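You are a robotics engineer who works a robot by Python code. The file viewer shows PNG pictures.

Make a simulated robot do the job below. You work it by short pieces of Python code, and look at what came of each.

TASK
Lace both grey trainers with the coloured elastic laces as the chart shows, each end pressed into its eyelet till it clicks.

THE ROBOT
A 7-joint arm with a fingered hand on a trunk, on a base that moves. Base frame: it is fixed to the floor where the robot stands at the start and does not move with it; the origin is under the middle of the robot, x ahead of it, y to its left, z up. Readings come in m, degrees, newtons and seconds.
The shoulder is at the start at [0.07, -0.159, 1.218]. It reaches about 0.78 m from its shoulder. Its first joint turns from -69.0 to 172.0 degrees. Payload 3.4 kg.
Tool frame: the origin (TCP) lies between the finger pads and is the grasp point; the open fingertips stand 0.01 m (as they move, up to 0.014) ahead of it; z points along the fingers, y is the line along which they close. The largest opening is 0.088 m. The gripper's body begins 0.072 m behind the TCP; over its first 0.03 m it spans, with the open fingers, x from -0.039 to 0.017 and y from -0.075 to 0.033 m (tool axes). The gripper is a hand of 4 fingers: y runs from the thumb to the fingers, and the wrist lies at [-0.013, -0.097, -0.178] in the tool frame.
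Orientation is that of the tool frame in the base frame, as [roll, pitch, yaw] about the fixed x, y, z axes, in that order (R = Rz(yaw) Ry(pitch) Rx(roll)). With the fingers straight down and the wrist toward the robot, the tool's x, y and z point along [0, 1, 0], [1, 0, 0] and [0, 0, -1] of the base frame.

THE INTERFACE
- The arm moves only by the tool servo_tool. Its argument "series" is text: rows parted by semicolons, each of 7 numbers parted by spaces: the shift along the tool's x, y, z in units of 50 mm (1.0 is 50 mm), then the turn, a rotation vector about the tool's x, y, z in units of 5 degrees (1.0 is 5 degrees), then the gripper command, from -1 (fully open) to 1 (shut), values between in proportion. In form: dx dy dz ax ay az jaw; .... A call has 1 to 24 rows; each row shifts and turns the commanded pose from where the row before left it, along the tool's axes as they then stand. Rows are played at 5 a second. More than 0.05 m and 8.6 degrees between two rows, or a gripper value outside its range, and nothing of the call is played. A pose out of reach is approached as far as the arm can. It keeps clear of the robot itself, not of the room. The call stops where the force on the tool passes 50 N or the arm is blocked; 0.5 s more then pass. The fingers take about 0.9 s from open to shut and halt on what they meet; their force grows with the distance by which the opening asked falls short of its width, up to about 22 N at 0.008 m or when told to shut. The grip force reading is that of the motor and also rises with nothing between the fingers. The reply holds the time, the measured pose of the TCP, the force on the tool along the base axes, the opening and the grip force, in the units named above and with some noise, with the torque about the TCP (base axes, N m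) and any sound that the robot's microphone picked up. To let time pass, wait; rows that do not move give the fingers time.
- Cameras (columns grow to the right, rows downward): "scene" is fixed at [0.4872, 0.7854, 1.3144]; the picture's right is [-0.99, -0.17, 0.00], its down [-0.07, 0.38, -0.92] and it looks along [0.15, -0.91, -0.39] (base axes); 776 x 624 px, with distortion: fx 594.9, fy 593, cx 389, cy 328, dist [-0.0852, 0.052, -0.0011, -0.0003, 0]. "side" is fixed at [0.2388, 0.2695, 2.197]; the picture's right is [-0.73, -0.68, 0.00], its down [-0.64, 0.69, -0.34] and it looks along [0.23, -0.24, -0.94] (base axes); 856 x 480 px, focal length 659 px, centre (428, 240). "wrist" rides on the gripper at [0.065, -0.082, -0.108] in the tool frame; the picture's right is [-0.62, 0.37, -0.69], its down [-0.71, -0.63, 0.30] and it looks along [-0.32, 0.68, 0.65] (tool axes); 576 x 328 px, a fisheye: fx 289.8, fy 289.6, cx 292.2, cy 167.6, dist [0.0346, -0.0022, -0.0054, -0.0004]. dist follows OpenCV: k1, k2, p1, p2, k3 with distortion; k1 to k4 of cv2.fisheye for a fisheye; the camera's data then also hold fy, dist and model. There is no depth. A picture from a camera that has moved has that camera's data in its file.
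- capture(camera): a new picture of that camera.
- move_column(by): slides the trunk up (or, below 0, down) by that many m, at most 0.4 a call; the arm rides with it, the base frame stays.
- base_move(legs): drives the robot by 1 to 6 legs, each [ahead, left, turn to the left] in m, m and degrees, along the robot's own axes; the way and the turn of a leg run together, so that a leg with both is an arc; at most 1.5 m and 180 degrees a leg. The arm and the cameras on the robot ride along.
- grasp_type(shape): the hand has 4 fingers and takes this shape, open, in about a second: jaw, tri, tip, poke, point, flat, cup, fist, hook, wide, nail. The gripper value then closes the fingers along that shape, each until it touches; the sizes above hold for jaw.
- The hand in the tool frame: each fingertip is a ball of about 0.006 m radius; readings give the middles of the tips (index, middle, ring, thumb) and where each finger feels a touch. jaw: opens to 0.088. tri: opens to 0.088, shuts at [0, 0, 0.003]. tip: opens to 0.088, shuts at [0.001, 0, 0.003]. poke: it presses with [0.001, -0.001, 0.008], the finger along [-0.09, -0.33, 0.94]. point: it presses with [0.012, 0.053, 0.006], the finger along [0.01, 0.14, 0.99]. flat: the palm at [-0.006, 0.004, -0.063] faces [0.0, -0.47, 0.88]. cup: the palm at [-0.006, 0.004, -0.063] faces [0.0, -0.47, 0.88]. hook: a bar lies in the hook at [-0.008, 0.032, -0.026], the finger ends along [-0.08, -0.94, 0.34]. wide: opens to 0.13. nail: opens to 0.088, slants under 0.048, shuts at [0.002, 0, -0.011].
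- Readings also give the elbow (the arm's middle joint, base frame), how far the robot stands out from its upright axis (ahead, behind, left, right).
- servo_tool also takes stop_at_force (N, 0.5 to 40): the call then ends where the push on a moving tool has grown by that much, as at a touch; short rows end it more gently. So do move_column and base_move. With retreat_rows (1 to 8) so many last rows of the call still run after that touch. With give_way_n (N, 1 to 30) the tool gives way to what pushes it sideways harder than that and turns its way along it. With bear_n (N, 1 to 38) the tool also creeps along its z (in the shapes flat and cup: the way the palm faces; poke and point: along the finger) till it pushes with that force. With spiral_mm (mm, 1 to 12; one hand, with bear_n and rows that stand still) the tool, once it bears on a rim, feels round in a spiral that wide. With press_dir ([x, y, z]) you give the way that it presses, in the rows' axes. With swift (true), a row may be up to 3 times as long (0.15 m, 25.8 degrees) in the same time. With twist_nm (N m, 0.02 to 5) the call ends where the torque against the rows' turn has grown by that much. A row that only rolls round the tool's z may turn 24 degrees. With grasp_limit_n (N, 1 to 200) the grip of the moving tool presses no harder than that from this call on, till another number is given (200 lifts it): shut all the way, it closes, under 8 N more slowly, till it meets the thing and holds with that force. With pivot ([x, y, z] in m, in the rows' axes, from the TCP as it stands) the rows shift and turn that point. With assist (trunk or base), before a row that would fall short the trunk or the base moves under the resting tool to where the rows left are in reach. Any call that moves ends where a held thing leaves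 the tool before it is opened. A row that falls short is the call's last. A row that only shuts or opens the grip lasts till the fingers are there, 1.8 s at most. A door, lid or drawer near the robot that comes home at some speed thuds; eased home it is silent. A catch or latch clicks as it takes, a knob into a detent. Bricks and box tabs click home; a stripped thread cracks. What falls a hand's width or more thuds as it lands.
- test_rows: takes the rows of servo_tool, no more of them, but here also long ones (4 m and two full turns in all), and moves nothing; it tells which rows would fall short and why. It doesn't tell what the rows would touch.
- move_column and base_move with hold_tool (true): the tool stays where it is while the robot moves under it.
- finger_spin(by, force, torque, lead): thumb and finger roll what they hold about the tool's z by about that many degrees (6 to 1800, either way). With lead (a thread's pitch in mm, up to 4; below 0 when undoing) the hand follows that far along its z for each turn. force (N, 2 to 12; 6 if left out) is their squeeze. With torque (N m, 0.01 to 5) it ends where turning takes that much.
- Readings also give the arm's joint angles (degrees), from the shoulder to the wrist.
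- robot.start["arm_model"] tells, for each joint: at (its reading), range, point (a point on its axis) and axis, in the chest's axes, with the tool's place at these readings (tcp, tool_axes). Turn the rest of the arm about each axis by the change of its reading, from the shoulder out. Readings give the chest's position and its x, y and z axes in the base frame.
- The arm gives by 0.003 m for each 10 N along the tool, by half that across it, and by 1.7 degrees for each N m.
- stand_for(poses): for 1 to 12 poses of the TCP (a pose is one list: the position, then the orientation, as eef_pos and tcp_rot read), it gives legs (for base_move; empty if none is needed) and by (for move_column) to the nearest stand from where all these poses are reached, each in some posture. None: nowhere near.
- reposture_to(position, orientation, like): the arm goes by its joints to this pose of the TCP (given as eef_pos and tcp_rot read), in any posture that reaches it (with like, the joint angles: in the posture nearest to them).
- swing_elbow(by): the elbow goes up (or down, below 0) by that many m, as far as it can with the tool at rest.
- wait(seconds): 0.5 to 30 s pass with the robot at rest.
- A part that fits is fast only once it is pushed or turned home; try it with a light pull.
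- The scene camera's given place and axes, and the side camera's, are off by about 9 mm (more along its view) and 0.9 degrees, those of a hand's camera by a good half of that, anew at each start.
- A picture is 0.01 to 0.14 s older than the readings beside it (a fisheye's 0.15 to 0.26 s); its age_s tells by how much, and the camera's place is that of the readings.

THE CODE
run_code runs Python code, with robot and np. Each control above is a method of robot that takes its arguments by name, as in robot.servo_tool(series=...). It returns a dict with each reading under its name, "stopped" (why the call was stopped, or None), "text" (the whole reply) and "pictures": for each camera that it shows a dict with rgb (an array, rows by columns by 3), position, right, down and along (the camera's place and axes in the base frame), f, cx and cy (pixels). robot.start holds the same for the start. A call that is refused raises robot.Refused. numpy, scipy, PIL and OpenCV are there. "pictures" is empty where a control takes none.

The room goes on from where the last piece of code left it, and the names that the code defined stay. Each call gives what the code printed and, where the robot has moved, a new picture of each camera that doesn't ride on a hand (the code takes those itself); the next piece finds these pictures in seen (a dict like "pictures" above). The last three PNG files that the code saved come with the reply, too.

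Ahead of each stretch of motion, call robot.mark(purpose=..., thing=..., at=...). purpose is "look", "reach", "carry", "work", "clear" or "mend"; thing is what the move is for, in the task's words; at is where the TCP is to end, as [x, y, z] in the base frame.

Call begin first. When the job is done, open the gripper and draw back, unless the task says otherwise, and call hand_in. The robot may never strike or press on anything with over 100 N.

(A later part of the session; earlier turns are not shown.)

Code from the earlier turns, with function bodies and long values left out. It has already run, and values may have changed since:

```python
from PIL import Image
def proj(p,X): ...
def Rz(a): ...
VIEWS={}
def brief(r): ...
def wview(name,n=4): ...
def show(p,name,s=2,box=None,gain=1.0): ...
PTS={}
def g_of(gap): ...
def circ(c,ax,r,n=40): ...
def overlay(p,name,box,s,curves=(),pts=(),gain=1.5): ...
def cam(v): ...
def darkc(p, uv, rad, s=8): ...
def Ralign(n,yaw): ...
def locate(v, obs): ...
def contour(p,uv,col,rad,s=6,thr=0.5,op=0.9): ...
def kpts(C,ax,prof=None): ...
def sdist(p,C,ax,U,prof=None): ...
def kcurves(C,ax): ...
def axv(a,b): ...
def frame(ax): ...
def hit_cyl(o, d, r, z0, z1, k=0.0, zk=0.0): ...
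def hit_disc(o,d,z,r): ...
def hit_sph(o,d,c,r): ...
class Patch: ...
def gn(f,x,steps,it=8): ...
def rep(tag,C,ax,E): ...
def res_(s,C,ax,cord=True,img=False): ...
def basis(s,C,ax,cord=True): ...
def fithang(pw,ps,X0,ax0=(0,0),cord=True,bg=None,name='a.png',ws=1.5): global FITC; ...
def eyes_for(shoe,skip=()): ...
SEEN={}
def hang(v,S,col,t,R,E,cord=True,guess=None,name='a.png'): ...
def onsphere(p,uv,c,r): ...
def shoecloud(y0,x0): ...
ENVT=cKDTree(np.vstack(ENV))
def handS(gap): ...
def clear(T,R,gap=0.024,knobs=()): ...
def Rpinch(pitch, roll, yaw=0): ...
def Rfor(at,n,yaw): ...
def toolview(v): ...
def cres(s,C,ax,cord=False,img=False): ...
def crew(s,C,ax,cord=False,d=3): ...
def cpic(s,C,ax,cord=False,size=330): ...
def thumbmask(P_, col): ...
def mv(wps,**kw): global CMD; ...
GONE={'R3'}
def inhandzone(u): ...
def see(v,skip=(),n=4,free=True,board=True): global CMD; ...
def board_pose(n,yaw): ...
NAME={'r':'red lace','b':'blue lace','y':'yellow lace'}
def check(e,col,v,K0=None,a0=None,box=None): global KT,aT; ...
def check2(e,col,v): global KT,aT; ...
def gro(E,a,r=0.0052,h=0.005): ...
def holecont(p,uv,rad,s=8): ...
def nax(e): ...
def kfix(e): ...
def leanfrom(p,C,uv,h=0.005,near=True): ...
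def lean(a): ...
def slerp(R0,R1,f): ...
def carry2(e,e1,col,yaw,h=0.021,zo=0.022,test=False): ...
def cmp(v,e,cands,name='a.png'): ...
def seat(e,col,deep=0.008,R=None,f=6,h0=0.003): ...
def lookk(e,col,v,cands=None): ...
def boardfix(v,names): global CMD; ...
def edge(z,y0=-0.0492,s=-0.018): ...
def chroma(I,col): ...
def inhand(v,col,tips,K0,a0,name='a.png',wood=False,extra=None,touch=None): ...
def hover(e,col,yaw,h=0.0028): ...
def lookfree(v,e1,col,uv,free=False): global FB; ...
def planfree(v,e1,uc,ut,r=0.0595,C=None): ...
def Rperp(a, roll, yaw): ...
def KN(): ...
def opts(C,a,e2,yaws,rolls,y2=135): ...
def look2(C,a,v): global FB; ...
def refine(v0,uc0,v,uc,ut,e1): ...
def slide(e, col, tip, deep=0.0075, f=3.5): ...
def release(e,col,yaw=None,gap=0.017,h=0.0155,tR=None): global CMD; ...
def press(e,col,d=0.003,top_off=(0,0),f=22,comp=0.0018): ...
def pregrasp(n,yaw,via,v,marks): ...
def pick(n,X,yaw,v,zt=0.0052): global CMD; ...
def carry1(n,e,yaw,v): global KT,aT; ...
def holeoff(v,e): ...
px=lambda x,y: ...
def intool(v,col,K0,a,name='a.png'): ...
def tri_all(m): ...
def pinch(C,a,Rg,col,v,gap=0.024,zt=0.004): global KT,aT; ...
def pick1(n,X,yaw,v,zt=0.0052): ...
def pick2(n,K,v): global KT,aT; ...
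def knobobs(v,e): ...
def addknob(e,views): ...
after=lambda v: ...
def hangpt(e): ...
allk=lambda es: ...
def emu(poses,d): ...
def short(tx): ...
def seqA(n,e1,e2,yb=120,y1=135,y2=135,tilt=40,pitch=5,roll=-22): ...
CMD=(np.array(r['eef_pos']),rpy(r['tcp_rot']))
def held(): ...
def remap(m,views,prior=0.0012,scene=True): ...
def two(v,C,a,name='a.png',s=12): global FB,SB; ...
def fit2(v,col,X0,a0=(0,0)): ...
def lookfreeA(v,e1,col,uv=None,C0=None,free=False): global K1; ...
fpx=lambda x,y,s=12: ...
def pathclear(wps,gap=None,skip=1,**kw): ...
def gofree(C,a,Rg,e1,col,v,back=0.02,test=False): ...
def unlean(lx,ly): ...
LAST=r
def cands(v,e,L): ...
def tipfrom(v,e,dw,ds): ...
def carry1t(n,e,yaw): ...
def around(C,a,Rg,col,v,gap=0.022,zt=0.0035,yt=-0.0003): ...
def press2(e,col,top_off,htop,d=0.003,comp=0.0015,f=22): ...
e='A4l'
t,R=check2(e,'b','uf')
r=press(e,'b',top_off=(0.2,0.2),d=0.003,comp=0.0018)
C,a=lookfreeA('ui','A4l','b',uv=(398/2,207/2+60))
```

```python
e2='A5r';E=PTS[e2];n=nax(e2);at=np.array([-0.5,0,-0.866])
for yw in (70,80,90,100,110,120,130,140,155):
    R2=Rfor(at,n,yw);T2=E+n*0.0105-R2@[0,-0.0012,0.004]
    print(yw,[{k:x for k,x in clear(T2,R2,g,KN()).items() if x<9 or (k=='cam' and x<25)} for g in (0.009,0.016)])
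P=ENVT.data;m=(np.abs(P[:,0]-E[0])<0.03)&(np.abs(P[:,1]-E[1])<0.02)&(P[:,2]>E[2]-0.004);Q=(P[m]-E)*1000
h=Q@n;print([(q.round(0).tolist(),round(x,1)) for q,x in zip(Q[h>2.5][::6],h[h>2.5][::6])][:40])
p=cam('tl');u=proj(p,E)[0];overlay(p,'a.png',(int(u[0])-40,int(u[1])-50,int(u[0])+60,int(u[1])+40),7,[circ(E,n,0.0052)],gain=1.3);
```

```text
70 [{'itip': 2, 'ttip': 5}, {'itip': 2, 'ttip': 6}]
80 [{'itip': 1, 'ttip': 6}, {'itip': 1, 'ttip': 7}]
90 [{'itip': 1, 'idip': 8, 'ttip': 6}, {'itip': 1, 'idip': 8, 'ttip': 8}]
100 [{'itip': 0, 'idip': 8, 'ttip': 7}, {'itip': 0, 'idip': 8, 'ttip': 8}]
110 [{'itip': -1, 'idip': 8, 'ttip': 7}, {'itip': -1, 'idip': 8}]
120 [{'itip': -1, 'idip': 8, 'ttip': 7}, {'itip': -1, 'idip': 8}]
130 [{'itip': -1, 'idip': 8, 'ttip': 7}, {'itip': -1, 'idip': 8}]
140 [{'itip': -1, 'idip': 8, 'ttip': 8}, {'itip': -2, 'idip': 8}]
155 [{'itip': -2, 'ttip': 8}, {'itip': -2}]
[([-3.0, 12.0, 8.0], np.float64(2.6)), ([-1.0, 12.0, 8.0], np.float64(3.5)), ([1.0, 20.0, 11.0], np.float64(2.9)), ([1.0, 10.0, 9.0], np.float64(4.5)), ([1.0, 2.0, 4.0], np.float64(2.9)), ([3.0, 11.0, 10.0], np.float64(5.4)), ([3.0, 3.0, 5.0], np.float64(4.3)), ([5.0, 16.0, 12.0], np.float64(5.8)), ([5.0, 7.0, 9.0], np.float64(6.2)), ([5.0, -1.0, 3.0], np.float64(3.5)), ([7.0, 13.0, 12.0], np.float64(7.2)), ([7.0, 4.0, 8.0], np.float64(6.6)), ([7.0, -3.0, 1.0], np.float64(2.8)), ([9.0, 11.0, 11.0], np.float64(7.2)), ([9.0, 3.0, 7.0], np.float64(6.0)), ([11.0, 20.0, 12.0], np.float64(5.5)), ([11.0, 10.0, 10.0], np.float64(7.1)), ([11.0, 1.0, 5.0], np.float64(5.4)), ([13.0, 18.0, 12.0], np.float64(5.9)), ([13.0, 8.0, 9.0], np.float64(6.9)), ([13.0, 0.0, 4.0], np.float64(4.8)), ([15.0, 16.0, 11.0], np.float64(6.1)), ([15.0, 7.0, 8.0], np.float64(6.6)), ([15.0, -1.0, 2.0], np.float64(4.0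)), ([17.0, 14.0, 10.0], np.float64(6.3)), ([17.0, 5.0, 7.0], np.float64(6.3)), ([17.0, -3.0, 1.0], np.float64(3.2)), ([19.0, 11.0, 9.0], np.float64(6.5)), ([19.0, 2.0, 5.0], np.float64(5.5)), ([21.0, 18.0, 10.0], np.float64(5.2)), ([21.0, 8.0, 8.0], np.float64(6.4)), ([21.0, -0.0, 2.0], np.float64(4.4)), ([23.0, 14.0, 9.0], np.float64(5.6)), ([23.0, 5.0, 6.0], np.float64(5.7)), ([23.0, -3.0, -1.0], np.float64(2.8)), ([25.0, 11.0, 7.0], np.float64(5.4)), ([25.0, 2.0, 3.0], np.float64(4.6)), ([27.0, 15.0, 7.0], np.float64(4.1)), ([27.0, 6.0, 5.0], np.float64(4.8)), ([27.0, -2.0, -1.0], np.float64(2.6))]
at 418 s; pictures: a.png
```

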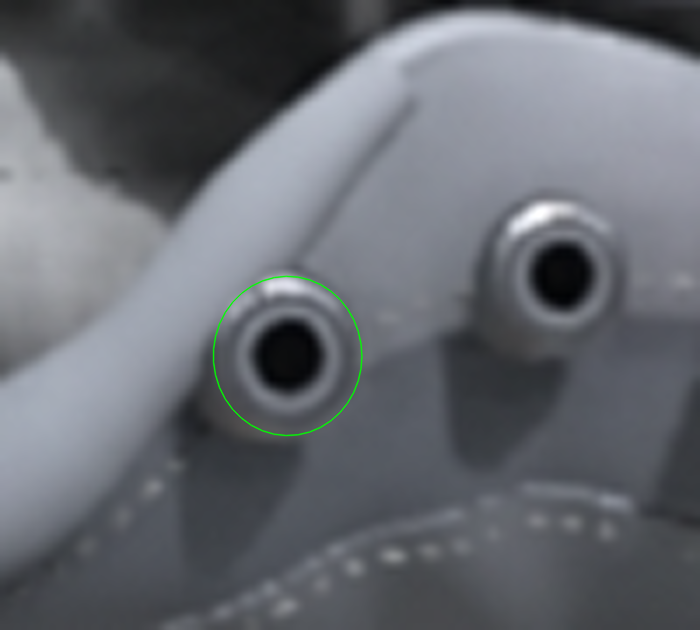

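```python
Rg=Rpinch(-5,-22,4)
if gofree(C,a,Rg,'A4l','b','uj'):
    C0_,a0_=C,a
    C,a=lookfreeA('uj','A4l','b',C0=C,free=True)
    show(VIEWS['uj'],'b.png',2,(0,60,400,328),gain=1.3)
```

```text
path {} end {'itip': 2, 'idip': 9, 'ttip': 3, 'tip': 9, 'ringk': 5} [-0.51 -0.01 -0.86]
{'stopped': None, 'clock': 419.9, 'eef_pos': [0.6788, 0.2023, 0.8766], 'tcp_rot': [-174.4, 21.8, 96.3], 'wrist_force': [-0.4, 0.7, 0.8], 'finger_gap': 0.0229, 'finger_force': 0.0, 'joint angles': [136.5, 5.3, 0.9, 108.9, -117.0, -19.1, 95.8]}
   >> joints allow a turn about the tool's z of: [160.0, -200.0]
uj marks 2 of 2 res 0.14 true-eef [1.2 0.4 2. ] true-cmd [-0.4 -0.2  3.7]
tri [0.6775 0.193  0.8516] [array([0.8, 0.1]), array([0.2, 0.3])]
[([4.0, -4.0], 107), ([5.0, -5.0], 109), ([4.0, -4.0], 110), ([4.0, -4.0], 112)]
[0.6775 0.1931 0.8523] lean [ 4. -4.] cord 59.9
at 420 s; pictures: scene, side, a.png, b.png
```

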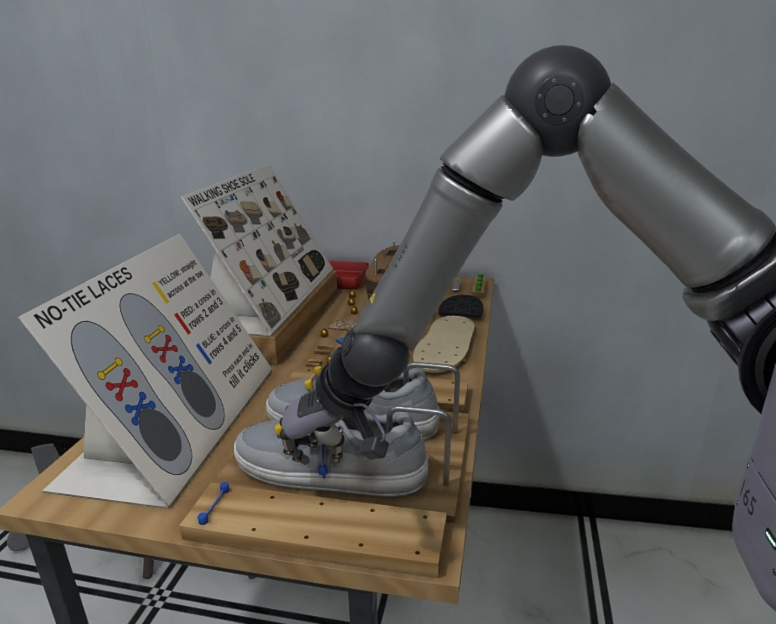

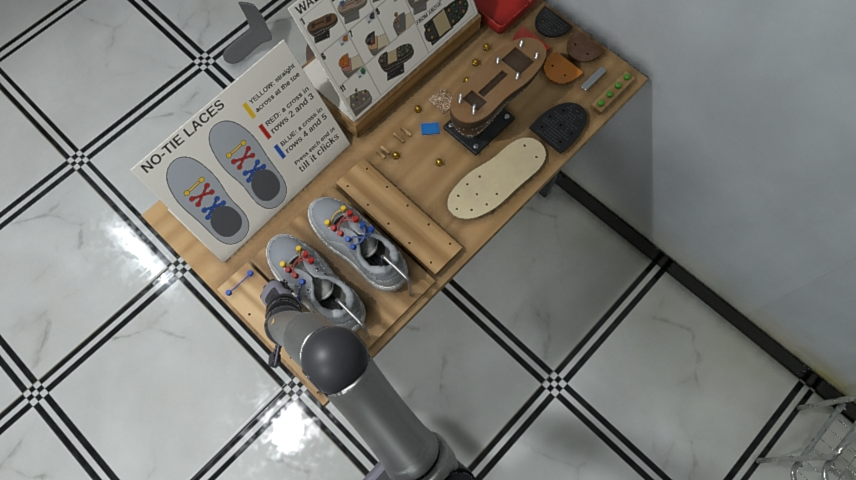

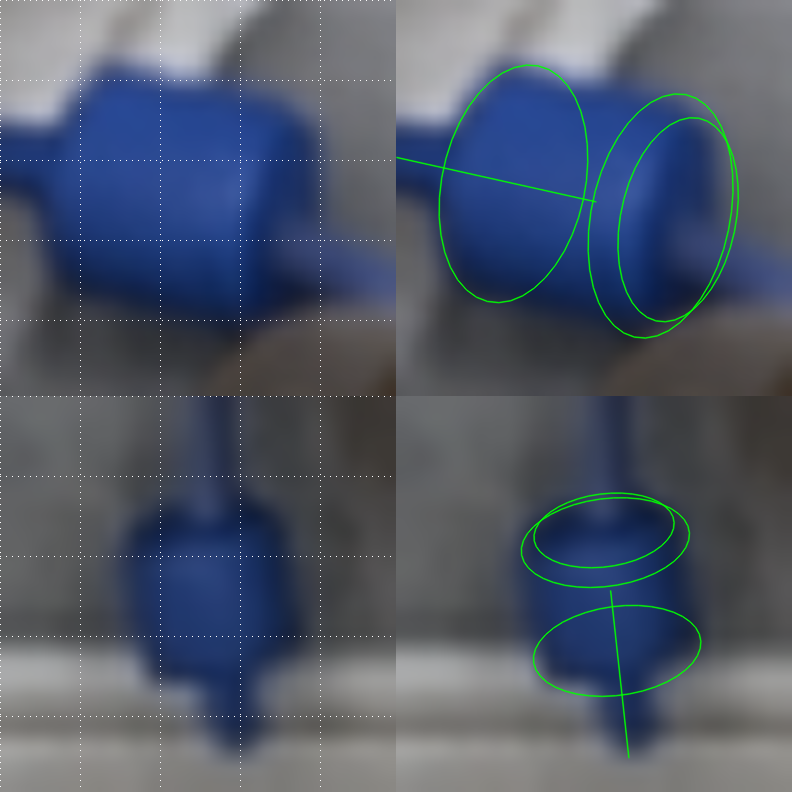

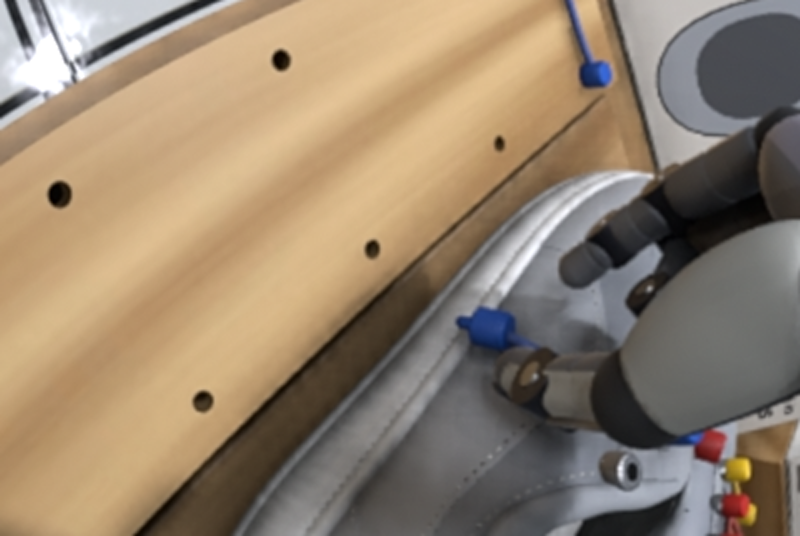

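```python
for m in ['L10','L11','L20','L21','L30','L31','L40','L41']: PTS['H'+m]=PTS[m]-[0,0,0.005]
def addholes(v,free=True):
    global CMD
    o=dict(SEEN[v]);c=cam(v)
    for m in ['L10','L11','L20','L21','L30','L31','L40','L41']:
        if m[:2] not in GONE: continue
        m='H'+m;u=proj(c,PTS[m])[0];L=np.linalg.norm(c['position']-PTS[m])
        if inhandzone(u) or not(6<u[0]<570 and 6<u[1]<321): continue
        x,cn=darkc(c,u,max(1.5,0.0023*290/L));print(m,(x-u).round(1),round(cn),end='; ')
        if cn>15 and np.linalg.norm(x-u)<3.5: o[m]=x
    (t,R),res=locate(v,o);print('\nres',np.abs(res).max().round(2),'true-eef',((t-VIEWS[v]['tcp'])*1000).round(1))
    if free: CMD=(t,R)
    return t,R
t,R=addholes('uj')
C,a,_=fit2('uj','b',C,(0,-0.1));print(C,lean(a));two('uj',C,a)
```

```text
HL10 [-0.5 -1.5] 119; HL11 [-1.2 -0.5] 83; HL20 [-0.7 -1. ] 111; HL21 [-2.  -1.5] 91; HL30 [-1.2 -2.6] 69; HL31 [-2.  -1.7] 75; 
res 0.74 true-eef [ 1.6 -0.3  2.6]
[0.678  0.192  0.8524] [ 5. -5.]
at 420 s; pictures: a.png
```

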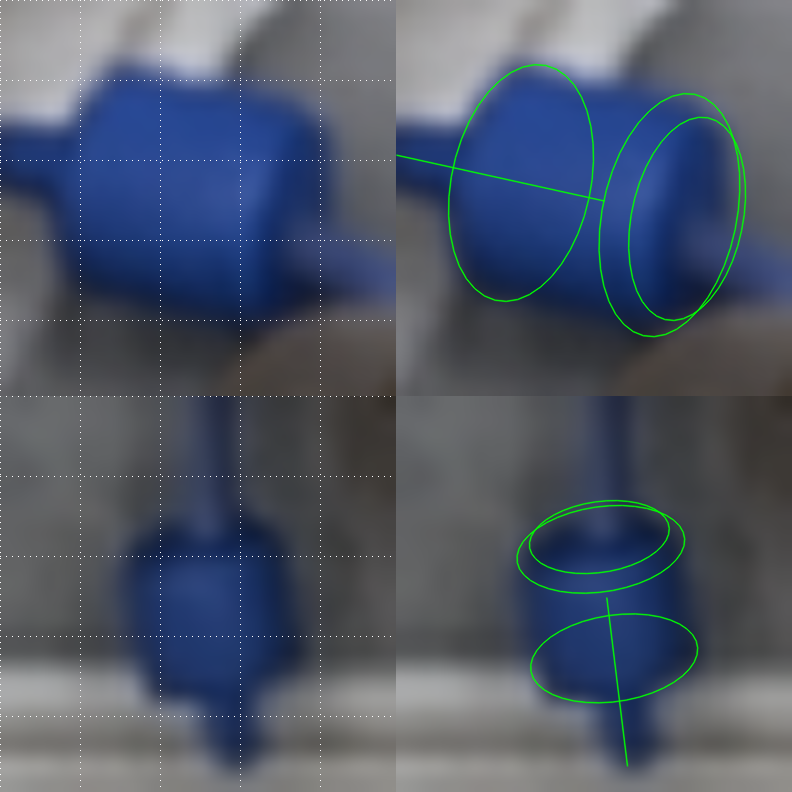

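```python
def around(C,a,Rg,col,v,gap=0.022,zt=0.0042,yt=-0.0005):
    global CMD
    Tg=C-Rg@[0.0003,yt,zt];print({k:x for k,x in clear(Tg,Rg,gap,KN()).items() if x<12},(Rg.T@a).round(2))
    rt=mv([(Tg,Rg,g_of(gap))],v=0.005,test=True)['text']
    if not rt.startswith('every'): print(short(rt));return
    robot.mark(purpose='reach',thing=NAME[col],at=Tg.tolist())
    mv([(Tg,Rg,g_of(gap))],v=0.005,stop_at_force=3)
    see(v,free=False);t,R=addholes(v,free=False);print('knob in tool by map',(R.T@(C-t)*1000).round(1))
    K=intool(v,col,R.T@(C-t),R.T@a,name='b.png');return K
C=np.array([0.6779,0.1923,0.8524]);a=unlean(5,-6)
K=around(C,a,Rg,'b','uk');print(LAST['fingertips'],LAST.get('touch'))
```

```text
{'itip': 2, 'idip': 9, 'ttip': 3, 'tip': 9, 'ringk': 5} [-0.47 -0.01 -0.88]
{'stopped': "stopped in row 7: the force on the tool changed by as much as was asked; the commanded pose now lies on the row's line, as far along as the tool got", 'clock': 422.1, 'eef_pos': [0.6775, 0.1951, 0.8547], 'tcp_rot': [-174.5, 22.0, 95.8], 'wrist_force': [-0.5, 2.3, -1.0], 'finger_gap': 0.0203, 'finger_force': 0.0, 'joint angles': [132.8, 9.1, 2.4, 107.9, -122.5, -22.5, 98.5]}
   >> touch: [-, -, -, [-0.0025, -0.0192, 0.0104]] | joints allow a turn about the tool's z of: [160.0, -210.0] | stopped in row 7: the force on the tool changed by as much as was asked; the commanded pose now lies on the row's line, as far along as the tool got
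uk marks 2 of 2 res 0.23 true-eef [ 0.5 -0.5  0.7] true-cmd [ 0.5 -0.5  0.7]
HL10 [-0.6 -1. ] 120; HL11 [-0.9  0.1] 84; HL20 [-1.   0.3] 116; HL21 [-1.4 -0.2] 86; HL30 [-1.8  0.4] 62; HL31 [-1.2  0.9] 75; 
res 0.8 true-eef [ 1.1 -0.7  0.7]
knob in tool by map [-0.8 -0.6  3.6]
knob in tool [-1.2 -0.4  3.6]
[[-0.0003, 0.0174, 0.0039], [-0.0072, -0.0028, -0.0398], [-0.021, -0.0056, -0.0473], [0.0018, -0.0171, 0.0034]] [None, None, None, [-0.0025, -0.0192, 0.0104]]
at 422 s; pictures: scene, side, b.png
```

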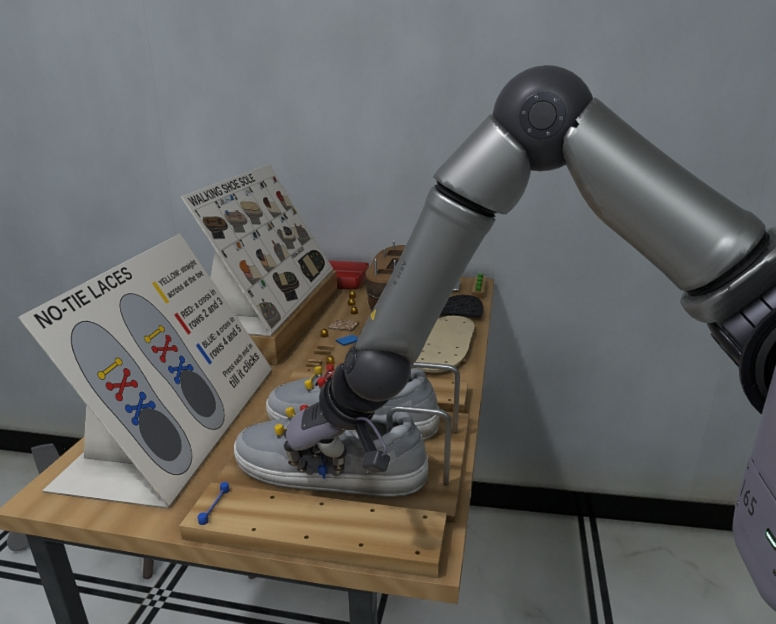

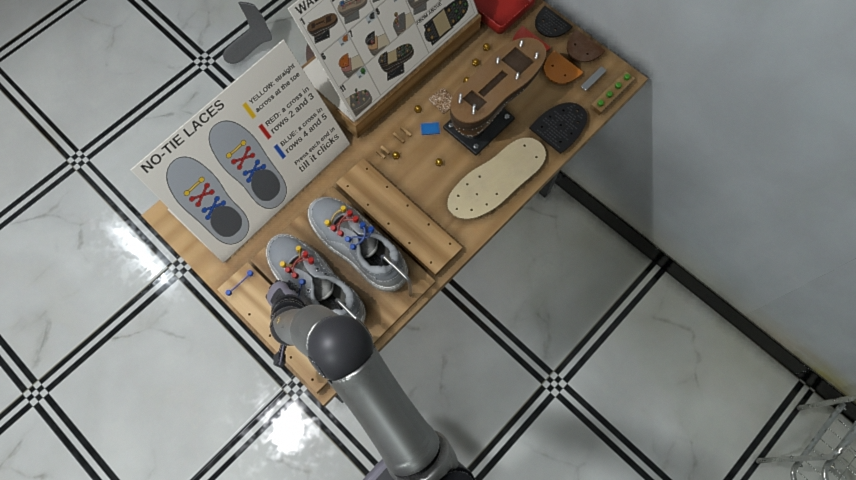

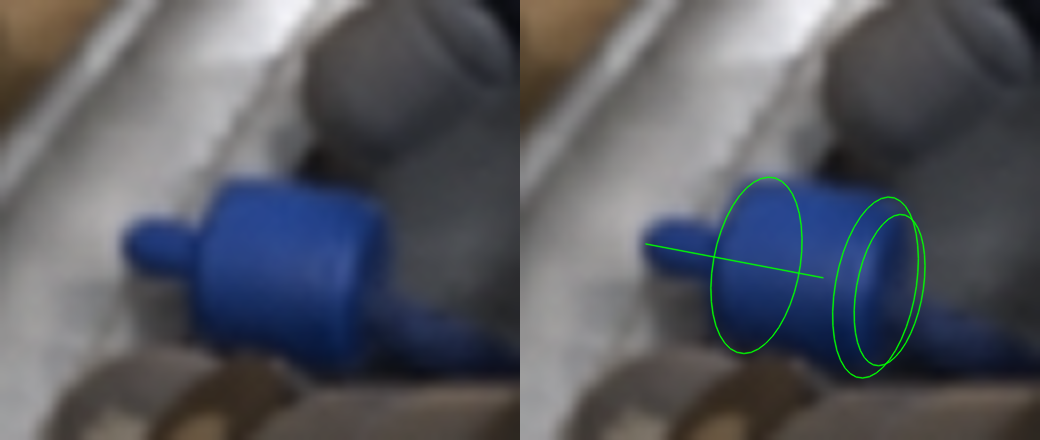

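```python
T,R=CMD;R2=Rz(-3.5)@R;Tn=T+R@[-0.0007,0,0]
r=mv([(Tn,R2,1.0)],nmin=2,grasp_limit_n=6);print(r['fingertips'],held())
wview('ul',4);KT,aT=inhand('ul','b',LAST['fingertips'],K,R2.T@a,name=None)
pt=toolview('ul');Image.fromarray(np.hstack([overlay(pt,None,(240,185,305,240),8,cs,gain=1.8) for cs in ([],kcurves(KT,aT))])).save('a.png')
for yw in (105,115,125): carry2('A5r','A4l','b',yw,h=0.0195,zo=0.022,test=True)
```

```text
{'stopped': None, 'clock': 423.1, 'eef_pos': [0.6773, 0.1947, 0.8578], 'tcp_rot': [-174.5, 21.7, 92.3], 'wrist_force': [-0.3, 0.8, 1.0], 'finger_gap': 0.013, 'finger_force': 2.6, 'joint angles': [132.8, 7.2, 1.8, 107.4, -117.3, -22.6, 98.2]}
   >> touch: [[0.0008, 0.0055, 0.003], -, -, [0.0, -0.0064, 0.0026]] | joints allow a turn about the tool's z of: [160.0, -160.0]
[[0.0017, 0.0106, 0.0032], [-0.0067, -0.0031, -0.0444], [-0.0205, -0.0051, -0.0529], [0.0006, -0.0111, 0.001]] True
in hand: centre [-0.4 -1.1  4.6] axis [-0.55 -0.05 -0.83] tip [ 7.3 -0.5 16.3] cost 55.5 mid [-0.  -0.5  2.8]
cord [49, 35, 29, 54, 57] clear [('itip', 9), ('itip', 23), ('itip', 15), ('itip', 11), ('itip', 8)]
every row is in reach
cord [49, 35, 29, 54, 57] clear [('itip', 9), ('itip', 24), ('itip', 15), ('itip', 11), ('itip', 8)]
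every row is in reach
cord [49, 35, 29, 54, 57] clear [('itip', 9), ('itip', 25), ('itip', 16), ('itip', 11), ('itip', 7)]
every row is in reach
at 423 s; pictures: scene, side, a.png
```

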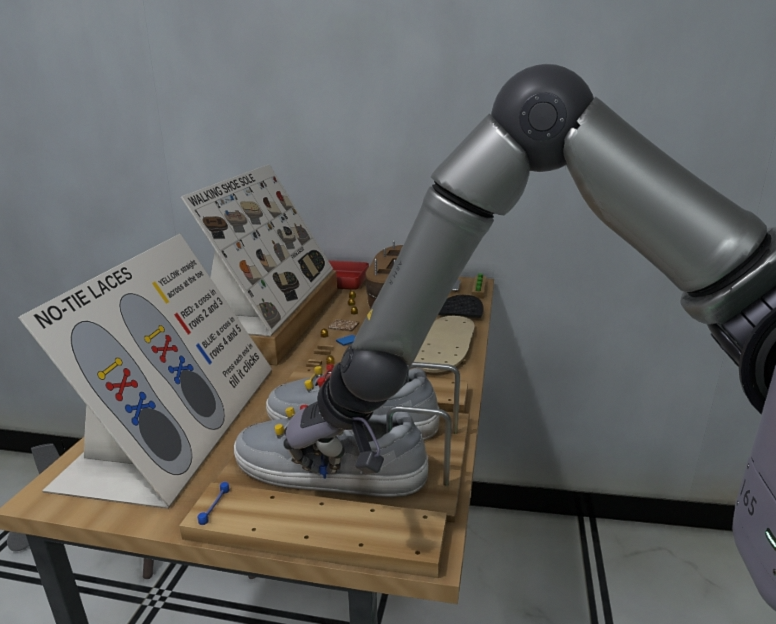

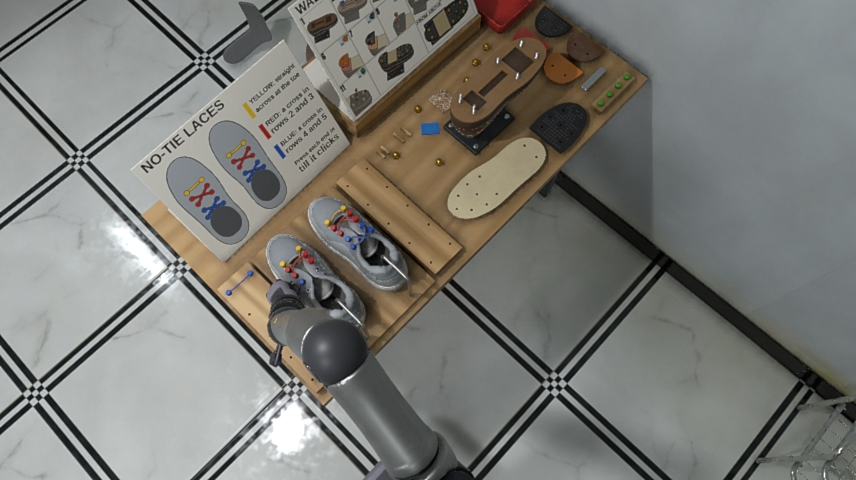

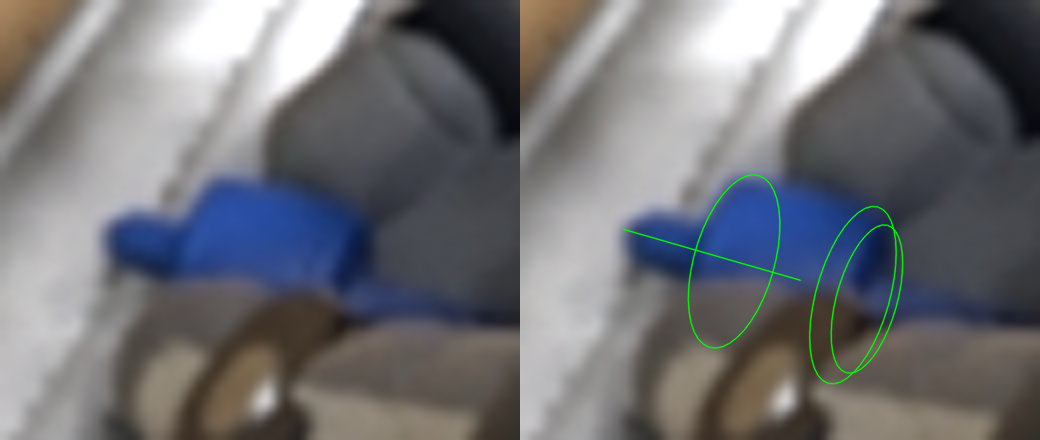

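```python
r=robot.wait(seconds=0.5);brief(r);LAST=r;print(r['fingertips'],held())
wview('um',4);KT,aT=inhand('um','b',LAST['fingertips'],KT,np.array([-0.48,0,-0.88]),name=None)
pt=toolview('um');Image.fromarray(np.hstack([overlay(pt,None,(240,185,305,240),8,cs,gain=1.8) for cs in ([],kcurves(KT,aT))])).save('a.png')
```

```text
{'stopped': None, 'clock': 423.6, 'eef_pos': [0.6773, 0.1947, 0.8576], 'tcp_rot': [-174.5, 21.7, 92.3], 'wrist_force': [-0.1, 1.4, -0.3], 'finger_gap': 0.0139, 'finger_force': 3.3, 'joint angles': [132.8, 7.1, 1.8, 107.4, -117.3, -22.6, 98.2]}
   >> mean force: [0.24, 0.86, 0.34] | touch: [[-0.0006, 0.0047, 0.0029], -, -, [0.0, -0.0058, 0.0024]]
[[0.0017, 0.0106, 0.0032], [-0.0067, -0.0031, -0.0444], [-0.0213, -0.0048, -0.0508], [0.0006, -0.0111, 0.001]] True
in hand: centre [-0.8 -0.9  5. ] axis [-0.48 -0.09 -0.87] tip [ 6.   0.3 17.2] cost 60.0 mid [-1.2 -0.5  2.6]
at 424 s; pictures: scene, side, a.png
```

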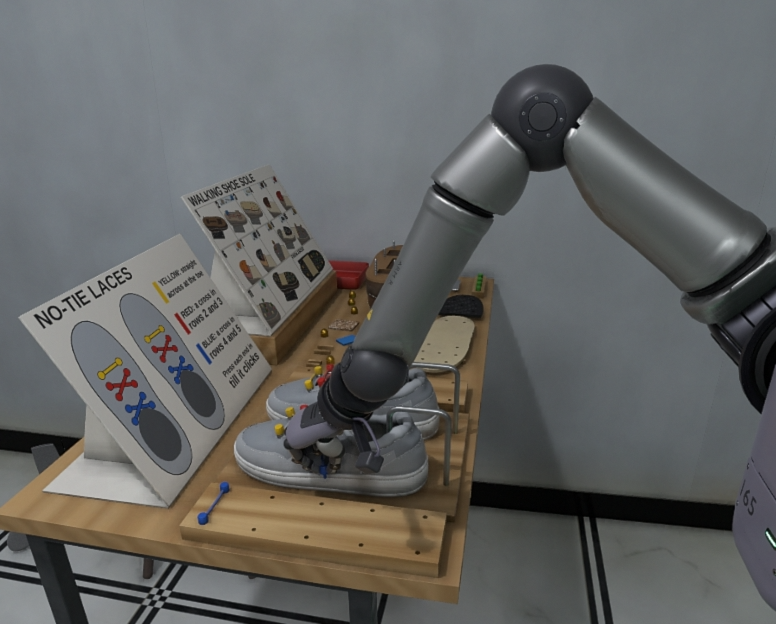

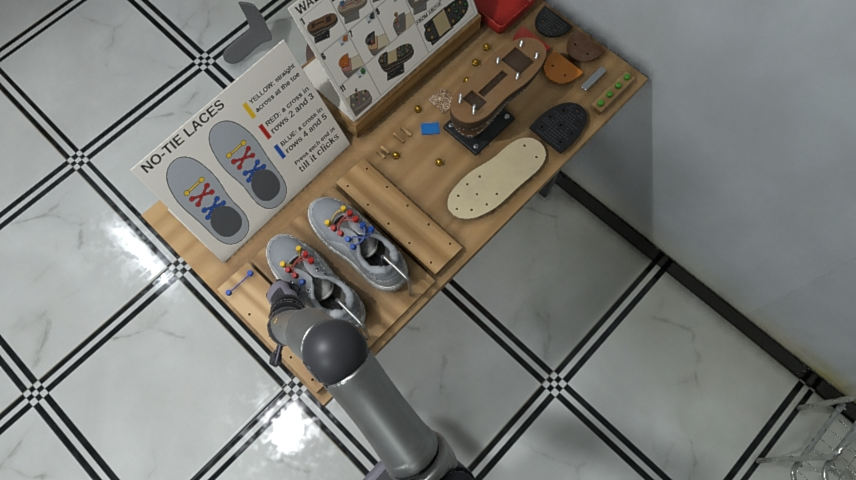

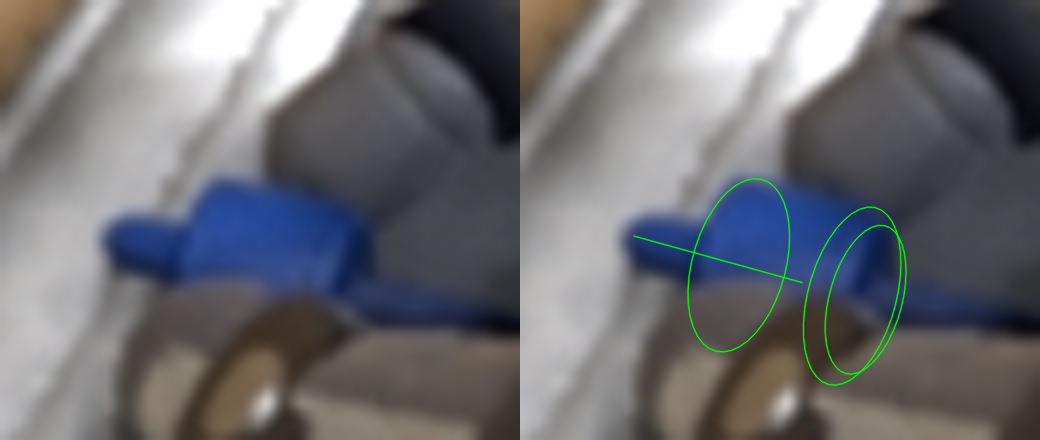

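```python
T,R=CMD;Tn=T+R@np.array([-0.0012,0.0,0.0016])
robot.mark(purpose='mend',thing=NAME['b'],at=Tn.tolist())
mv([(T,R,g_of(0.019))],nmin=1)
mv([(Tn,R,g_of(0.019))],nmin=2,v=0.004);print(LAST['fingertips'])
wview('un',4);K=intool('un','b',np.array([0,-0.001,0.0038]),R.T@a,name='b.png')
```

```text
{'stopped': None, 'clock': 424.4, 'eef_pos': [0.6771, 0.1945, 0.8576], 'tcp_rot': [-174.4, 21.9, 92.4], 'wrist_force': [-0.7, 0.7, -0.2], 'finger_gap': 0.0162, 'finger_force': 0.0, 'joint angles': [132.8, 7.2, 1.8, 107.4, -117.3, -22.6, 98.2]}
   >> mean force: [0.22, 1.07, 0.24] | joints allow a turn about the tool's z of: [160.0, -160.0]
{'stopped': None, 'clock': 425.2, 'eef_pos': [0.6783, 0.1939, 0.8565], 'tcp_rot': [-174.5, 21.7, 92.4], 'wrist_force': [0.4, 2.5, 0.1], 'finger_gap': 0.0173, 'finger_force': 0.0, 'joint angles': [132.7, 7.5, 1.8, 107.3, -117.7, -22.6, 98.3]}
   >> touch: [[-0.0042, 0.0106, 0.0087], -, -, -] | joints allow a turn about the tool's z of: [160.0, -160.0]
[[0.0008, 0.0109, 0.0027], [-0.0067, -0.0031, -0.0444], [-0.0213, -0.0048, -0.0508], [0.0015, -0.0141, 0.002]]
knob in tool [ 0.2 -1.7  3.8]
at 425 s; pictures: scene, side, b.png
```

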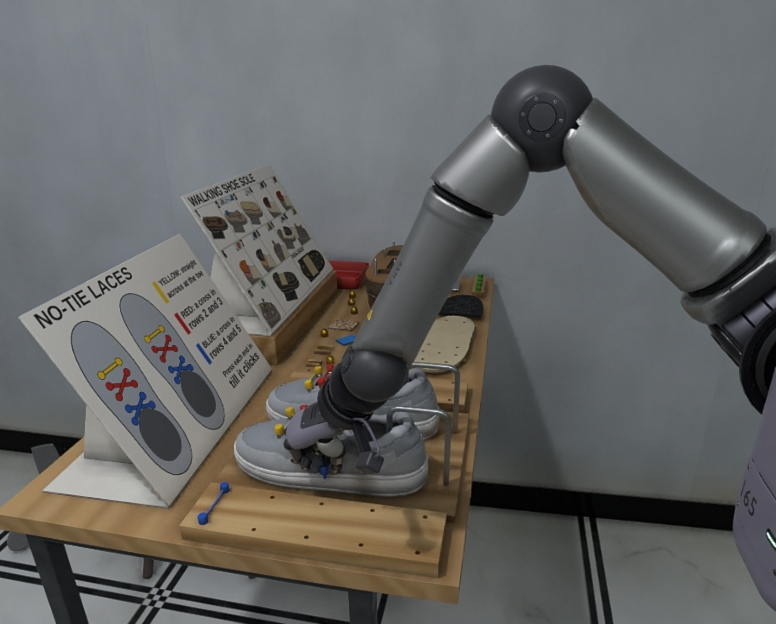

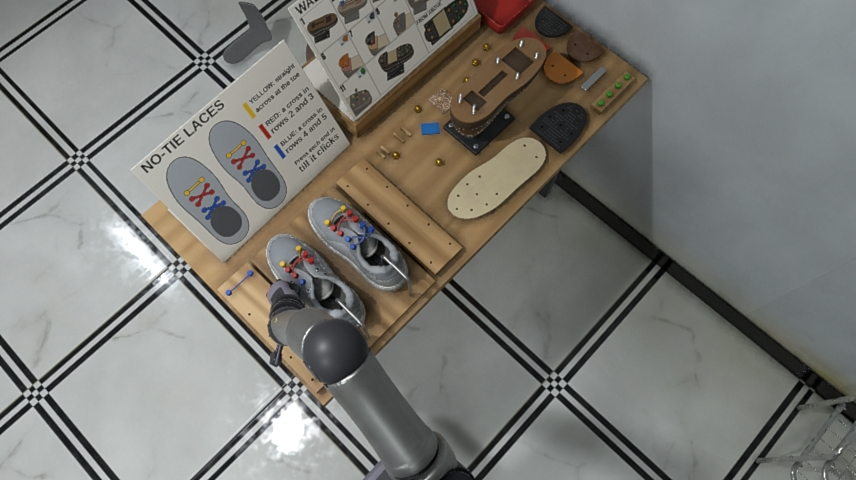

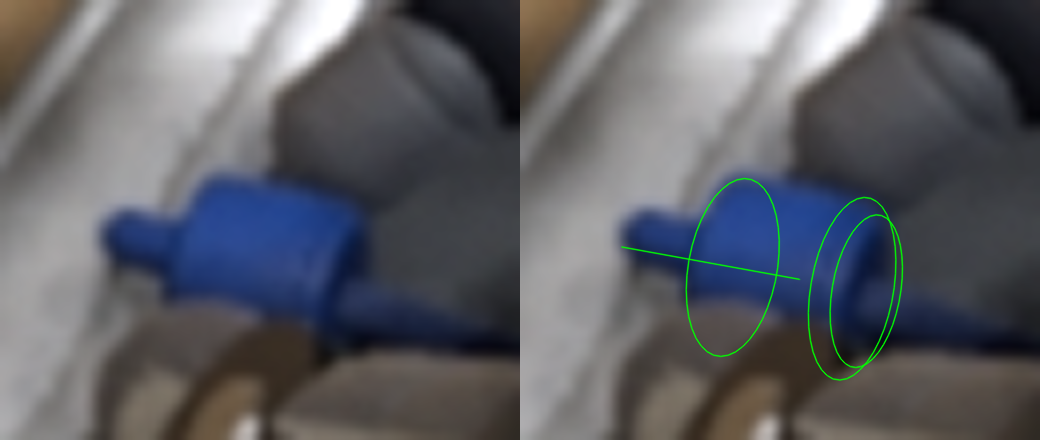

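```python
T,R=CMD
r=mv([(T,R,1.0)],nmin=1,grasp_limit_n=6);print(r['fingertips'],held())
wview('uo',4);KT,aT=inhand('uo','b',LAST['fingertips'],K,np.array([-0.5,0,-0.87]),name=None)
pt=toolview('uo');Image.fromarray(np.hstack([overlay(pt,None,(240,185,305,240),8,cs,gain=1.8) for cs in ([],kcurves(KT,aT))])).save('a.png')
```

```text
{'stopped': None, 'clock': 426.0, 'eef_pos': [0.6774, 0.1944, 0.8569], 'tcp_rot': [-174.4, 21.8, 92.4], 'wrist_force': [0.0, 4.5, 1.3], 'finger_gap': 0.0029, 'finger_force': 6.1, 'joint angles': [132.7, 7.4, 1.8, 107.3, -117.6, -22.5, 98.2]}
   >> mean force: [-0.01, 3.53, 1.71] | touch: [[-0.0014, 0.0084, 0.0072], -, -, [-0.0009, -0.0076, 0.0061]] | joints allow a turn about the tool's z of: [160.0, -160.0]
[[0.0008, 0.0085, 0.0041], [-0.0075, -0.0029, -0.0398], [-0.0214, -0.0058, -0.0464], [0.0008, -0.0113, 0.003]] False
in hand: centre [ 0.1 -1.5  4.5] axis [-0.48 -0.1  -0.87] tip [ 6.8 -0.  16.7] cost 35.6 mid [ 0.8 -1.4  3.6]
at 426 s; pictures: scene, side, a.png
```

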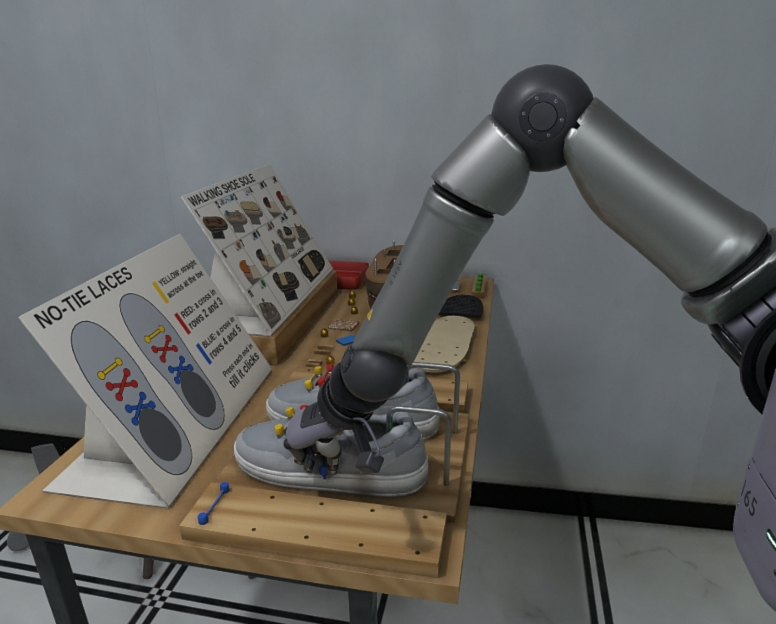

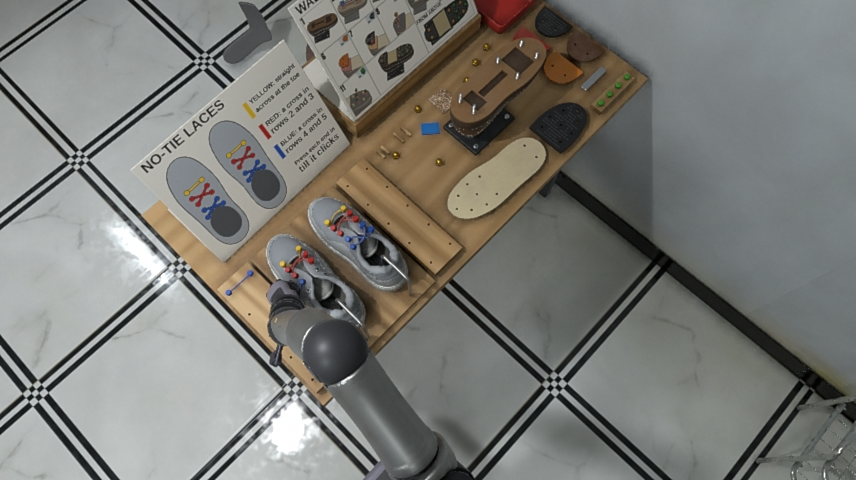

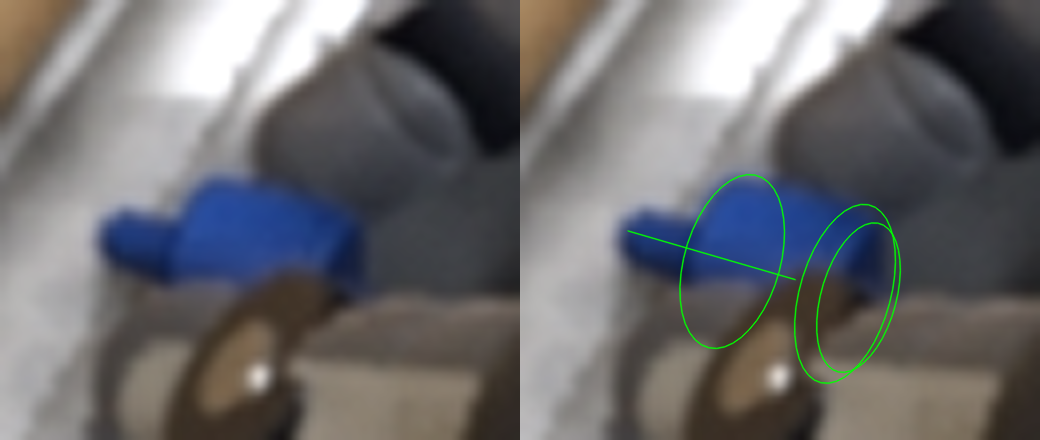

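```python
KT=np.array([0.0001,-0.0014,0.0042]);aT=np.array([-0.48,-0.03,-0.87]);aT/=np.linalg.norm(aT)
e='A5r';E=PTS[e]
r=carry2(e,'A4l','b',115,h=0.0195,zo=0.022)
t,R=check(e,'b','up');holeoff('up',e);print(LAST.get('touch'),held())
```

```text
cord [49, 34, 29, 54, 57] clear [('itip', 7), ('itip', 22), ('itip', 15), ('itip', 12), ('itip', 8)]
every row is in reach
{'stopped': None, 'clock': 429.5, 'eef_pos': [0.6617, 0.1116, 0.9229], 'tcp_rot': [178.5, 7.6, 113.9], 'wrist_force': [-0.2, 0.2, -0.2], 'finger_gap': 0.0059, 'finger_force': 2.8, 'joint angles': [150.1, 31.8, -13.8, 105.5, -130.9, 12.2, 73.4]}
   >> touch: [[0.0007, 0.0061, 0.0039], -, -, [0.0004, -0.0051, 0.0041]] | joints allow a turn about the tool's z of: [220.0, -200.0]
[[0.0006, 0.011, 0.003], [-0.0074, -0.0038, -0.0459], [-0.021, -0.0059, -0.0517], [-0.0002, -0.0099, 0.0031]]
up marks 2 of 2 res 0.14 true-eef [ 0.9  0.1 -0.7] true-cmd [-0.1 -0.6  1.1]
in hand: centre [-0.9  0.1  6. ] axis [-0.43 -0.11 -0.89] tip [ 5.2  1.6 18.5] cost 86.8 mid [0.8 0.5 4. ]
centre rel eyelet [ 3.7 -8.1 17.6] tip [ 3.6 -3.3  4.4] lean [  0. -20.]
hole px [0.5 0.4] contrast 40 off mm [ 0.1 -0.3  0.2]
[[0.0007, 0.0061, 0.0039], None, None, [0.0004, -0.0051, 0.0041]] True
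at 430 s; pictures: scene, side, a.png, b.png
```

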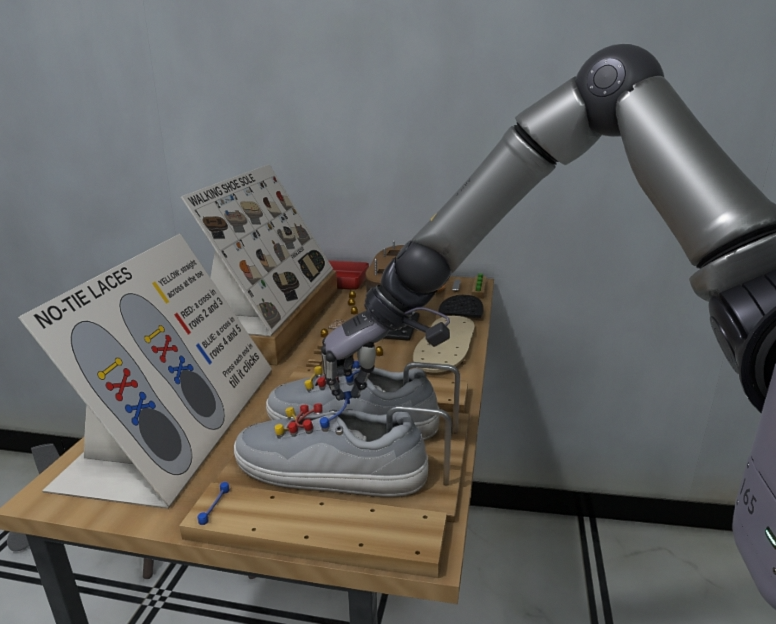

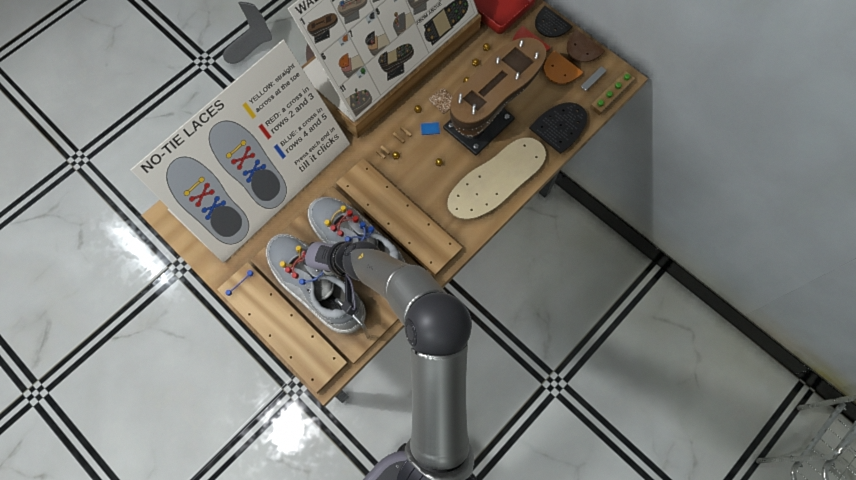

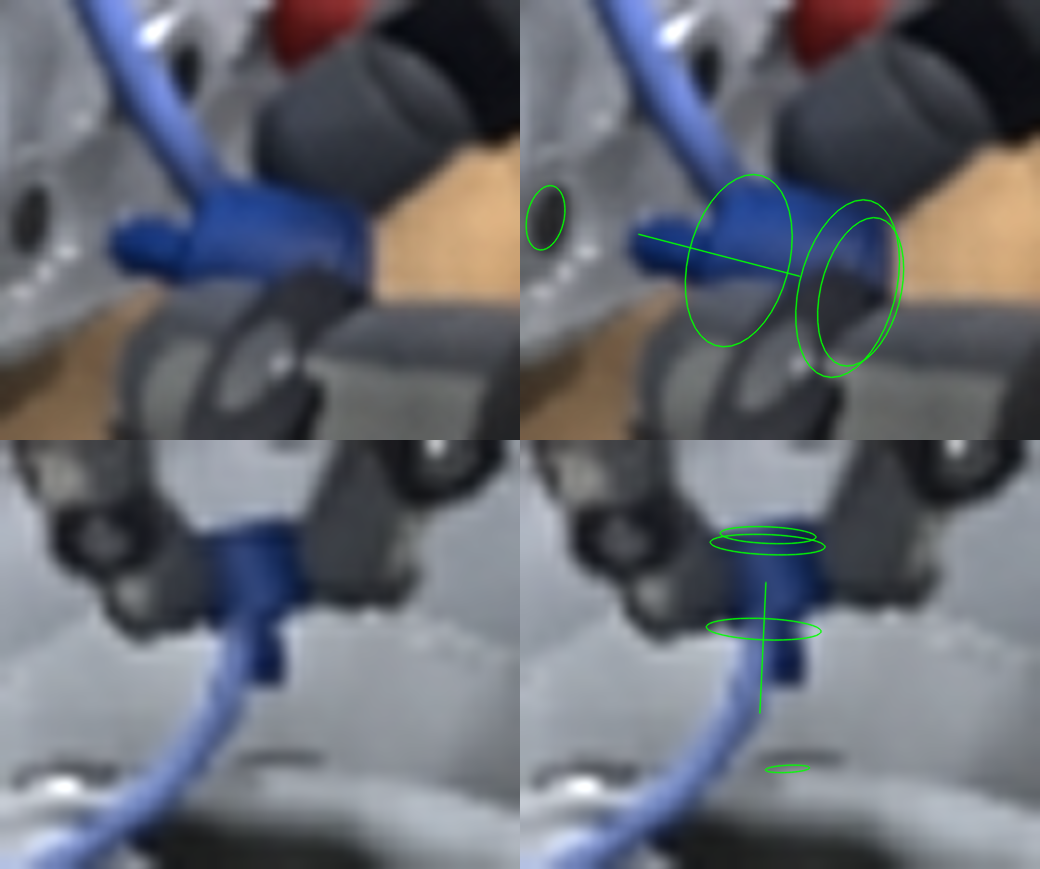

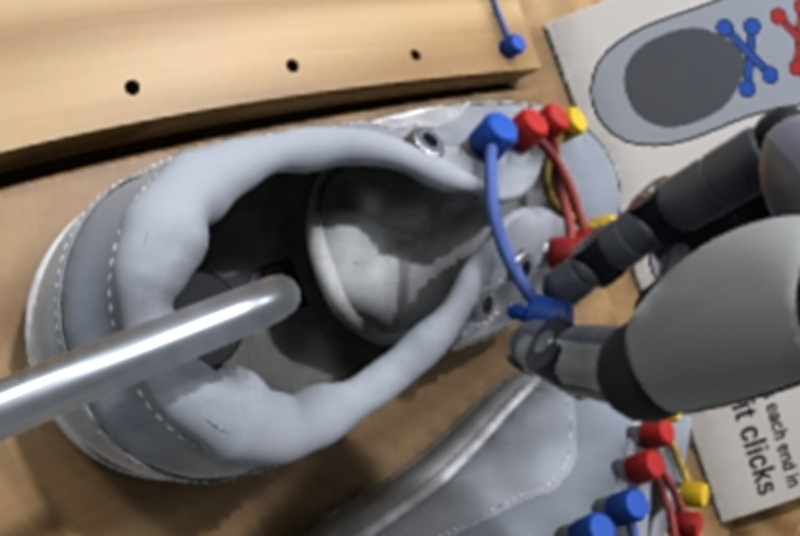

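```python
X=tipfrom('up',e,(80,24),(-1,-79));n=nax(e);print(n,'in tool',(R.T@(X-t)*1000).round(1),clear(t-n*0.011,R,0.017,KN()))
tipT=R.T@(X-n*0.0005-t);aT=np.array([-0.48,0.0,-0.877]);aT/=np.linalg.norm(aT);KT=tipT+aT*0.014;print(KT*1000,lean(R@aT))
K_,a_=KT.copy(),aT.copy()
hover(e,'b',None,h=0.003)
t,R=check(e,'b','uq');holeoff('uq',e);print(LAST.get('touch'),held())
print('tip by old pose',((t+R@tipT-E)*1000).round(1))
```

```text
tip [ 0.1 -2.7  7.5] [[1.0, -0.1], [0.3, 0.3]]
[ 0.0977 -0.3567  0.9291] in tool [ 6.7 -1.3 15.2] {'itip': -2, 'idip': 7, 'ipip': 28, 'imcp': 63, 'ttip': 9, 'tip': 20, 'tmcp': 44, 'tbase': 54, 'mid': 40, 'ring': 53, 'midk': 34, 'ringk': 46, 'palm': 69, 'palm2': 83, 'cuff': 95, 'wrist': 125, 'cam': 67}
[ 0.178  -1.2431  3.3303] [  8. -20.]
{'stopped': None, 'clock': 430.3, 'eef_pos': [0.6626, 0.1129, 0.9175], 'tcp_rot': [178.5, 7.5, 113.9], 'wrist_force': [0.7, 0.3, 1.4], 'finger_gap': 0.0059, 'finger_force': 3.2, 'joint angles': [149.6, 32.5, -13.1, 105.5, -130.6, 11.3, 72.8]}
   >> touch: [[0.0002, 0.006, 0.0039], -, -, [-0.0003, -0.0061, 0.0034]] | joints allow a turn about the tool's z of: [220.0, -200.0]
uq marks 3 of 3 res 0.16 true-eef [ 0.9 -0.4  1.2] true-cmd [ 0.6 -0.7  0.7]
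in hand: centre [-0.5 -0.6  4.9] axis [-0.42 -0.1  -0.9 ] tip [ 5.4  0.8 17.5] cost 75.3 mid [-0.2 -0.1  3.6]
centre rel eyelet [ 3.7 -7.  15.1] tip [ 3.6 -2.5  1.9] lean [  0. -19.]
hole px [ 0.5 -0. ] contrast 34 off mm [ 0.2 -0.1  0.2]
[[0.0002, 0.006, 0.0039], None, None, [-0.0003, -0.0061, 0.0034]] True
tip by old pose [ 1.  -1.7  3.4]
at 430 s; pictures: scene, side, a.png, b.png
```

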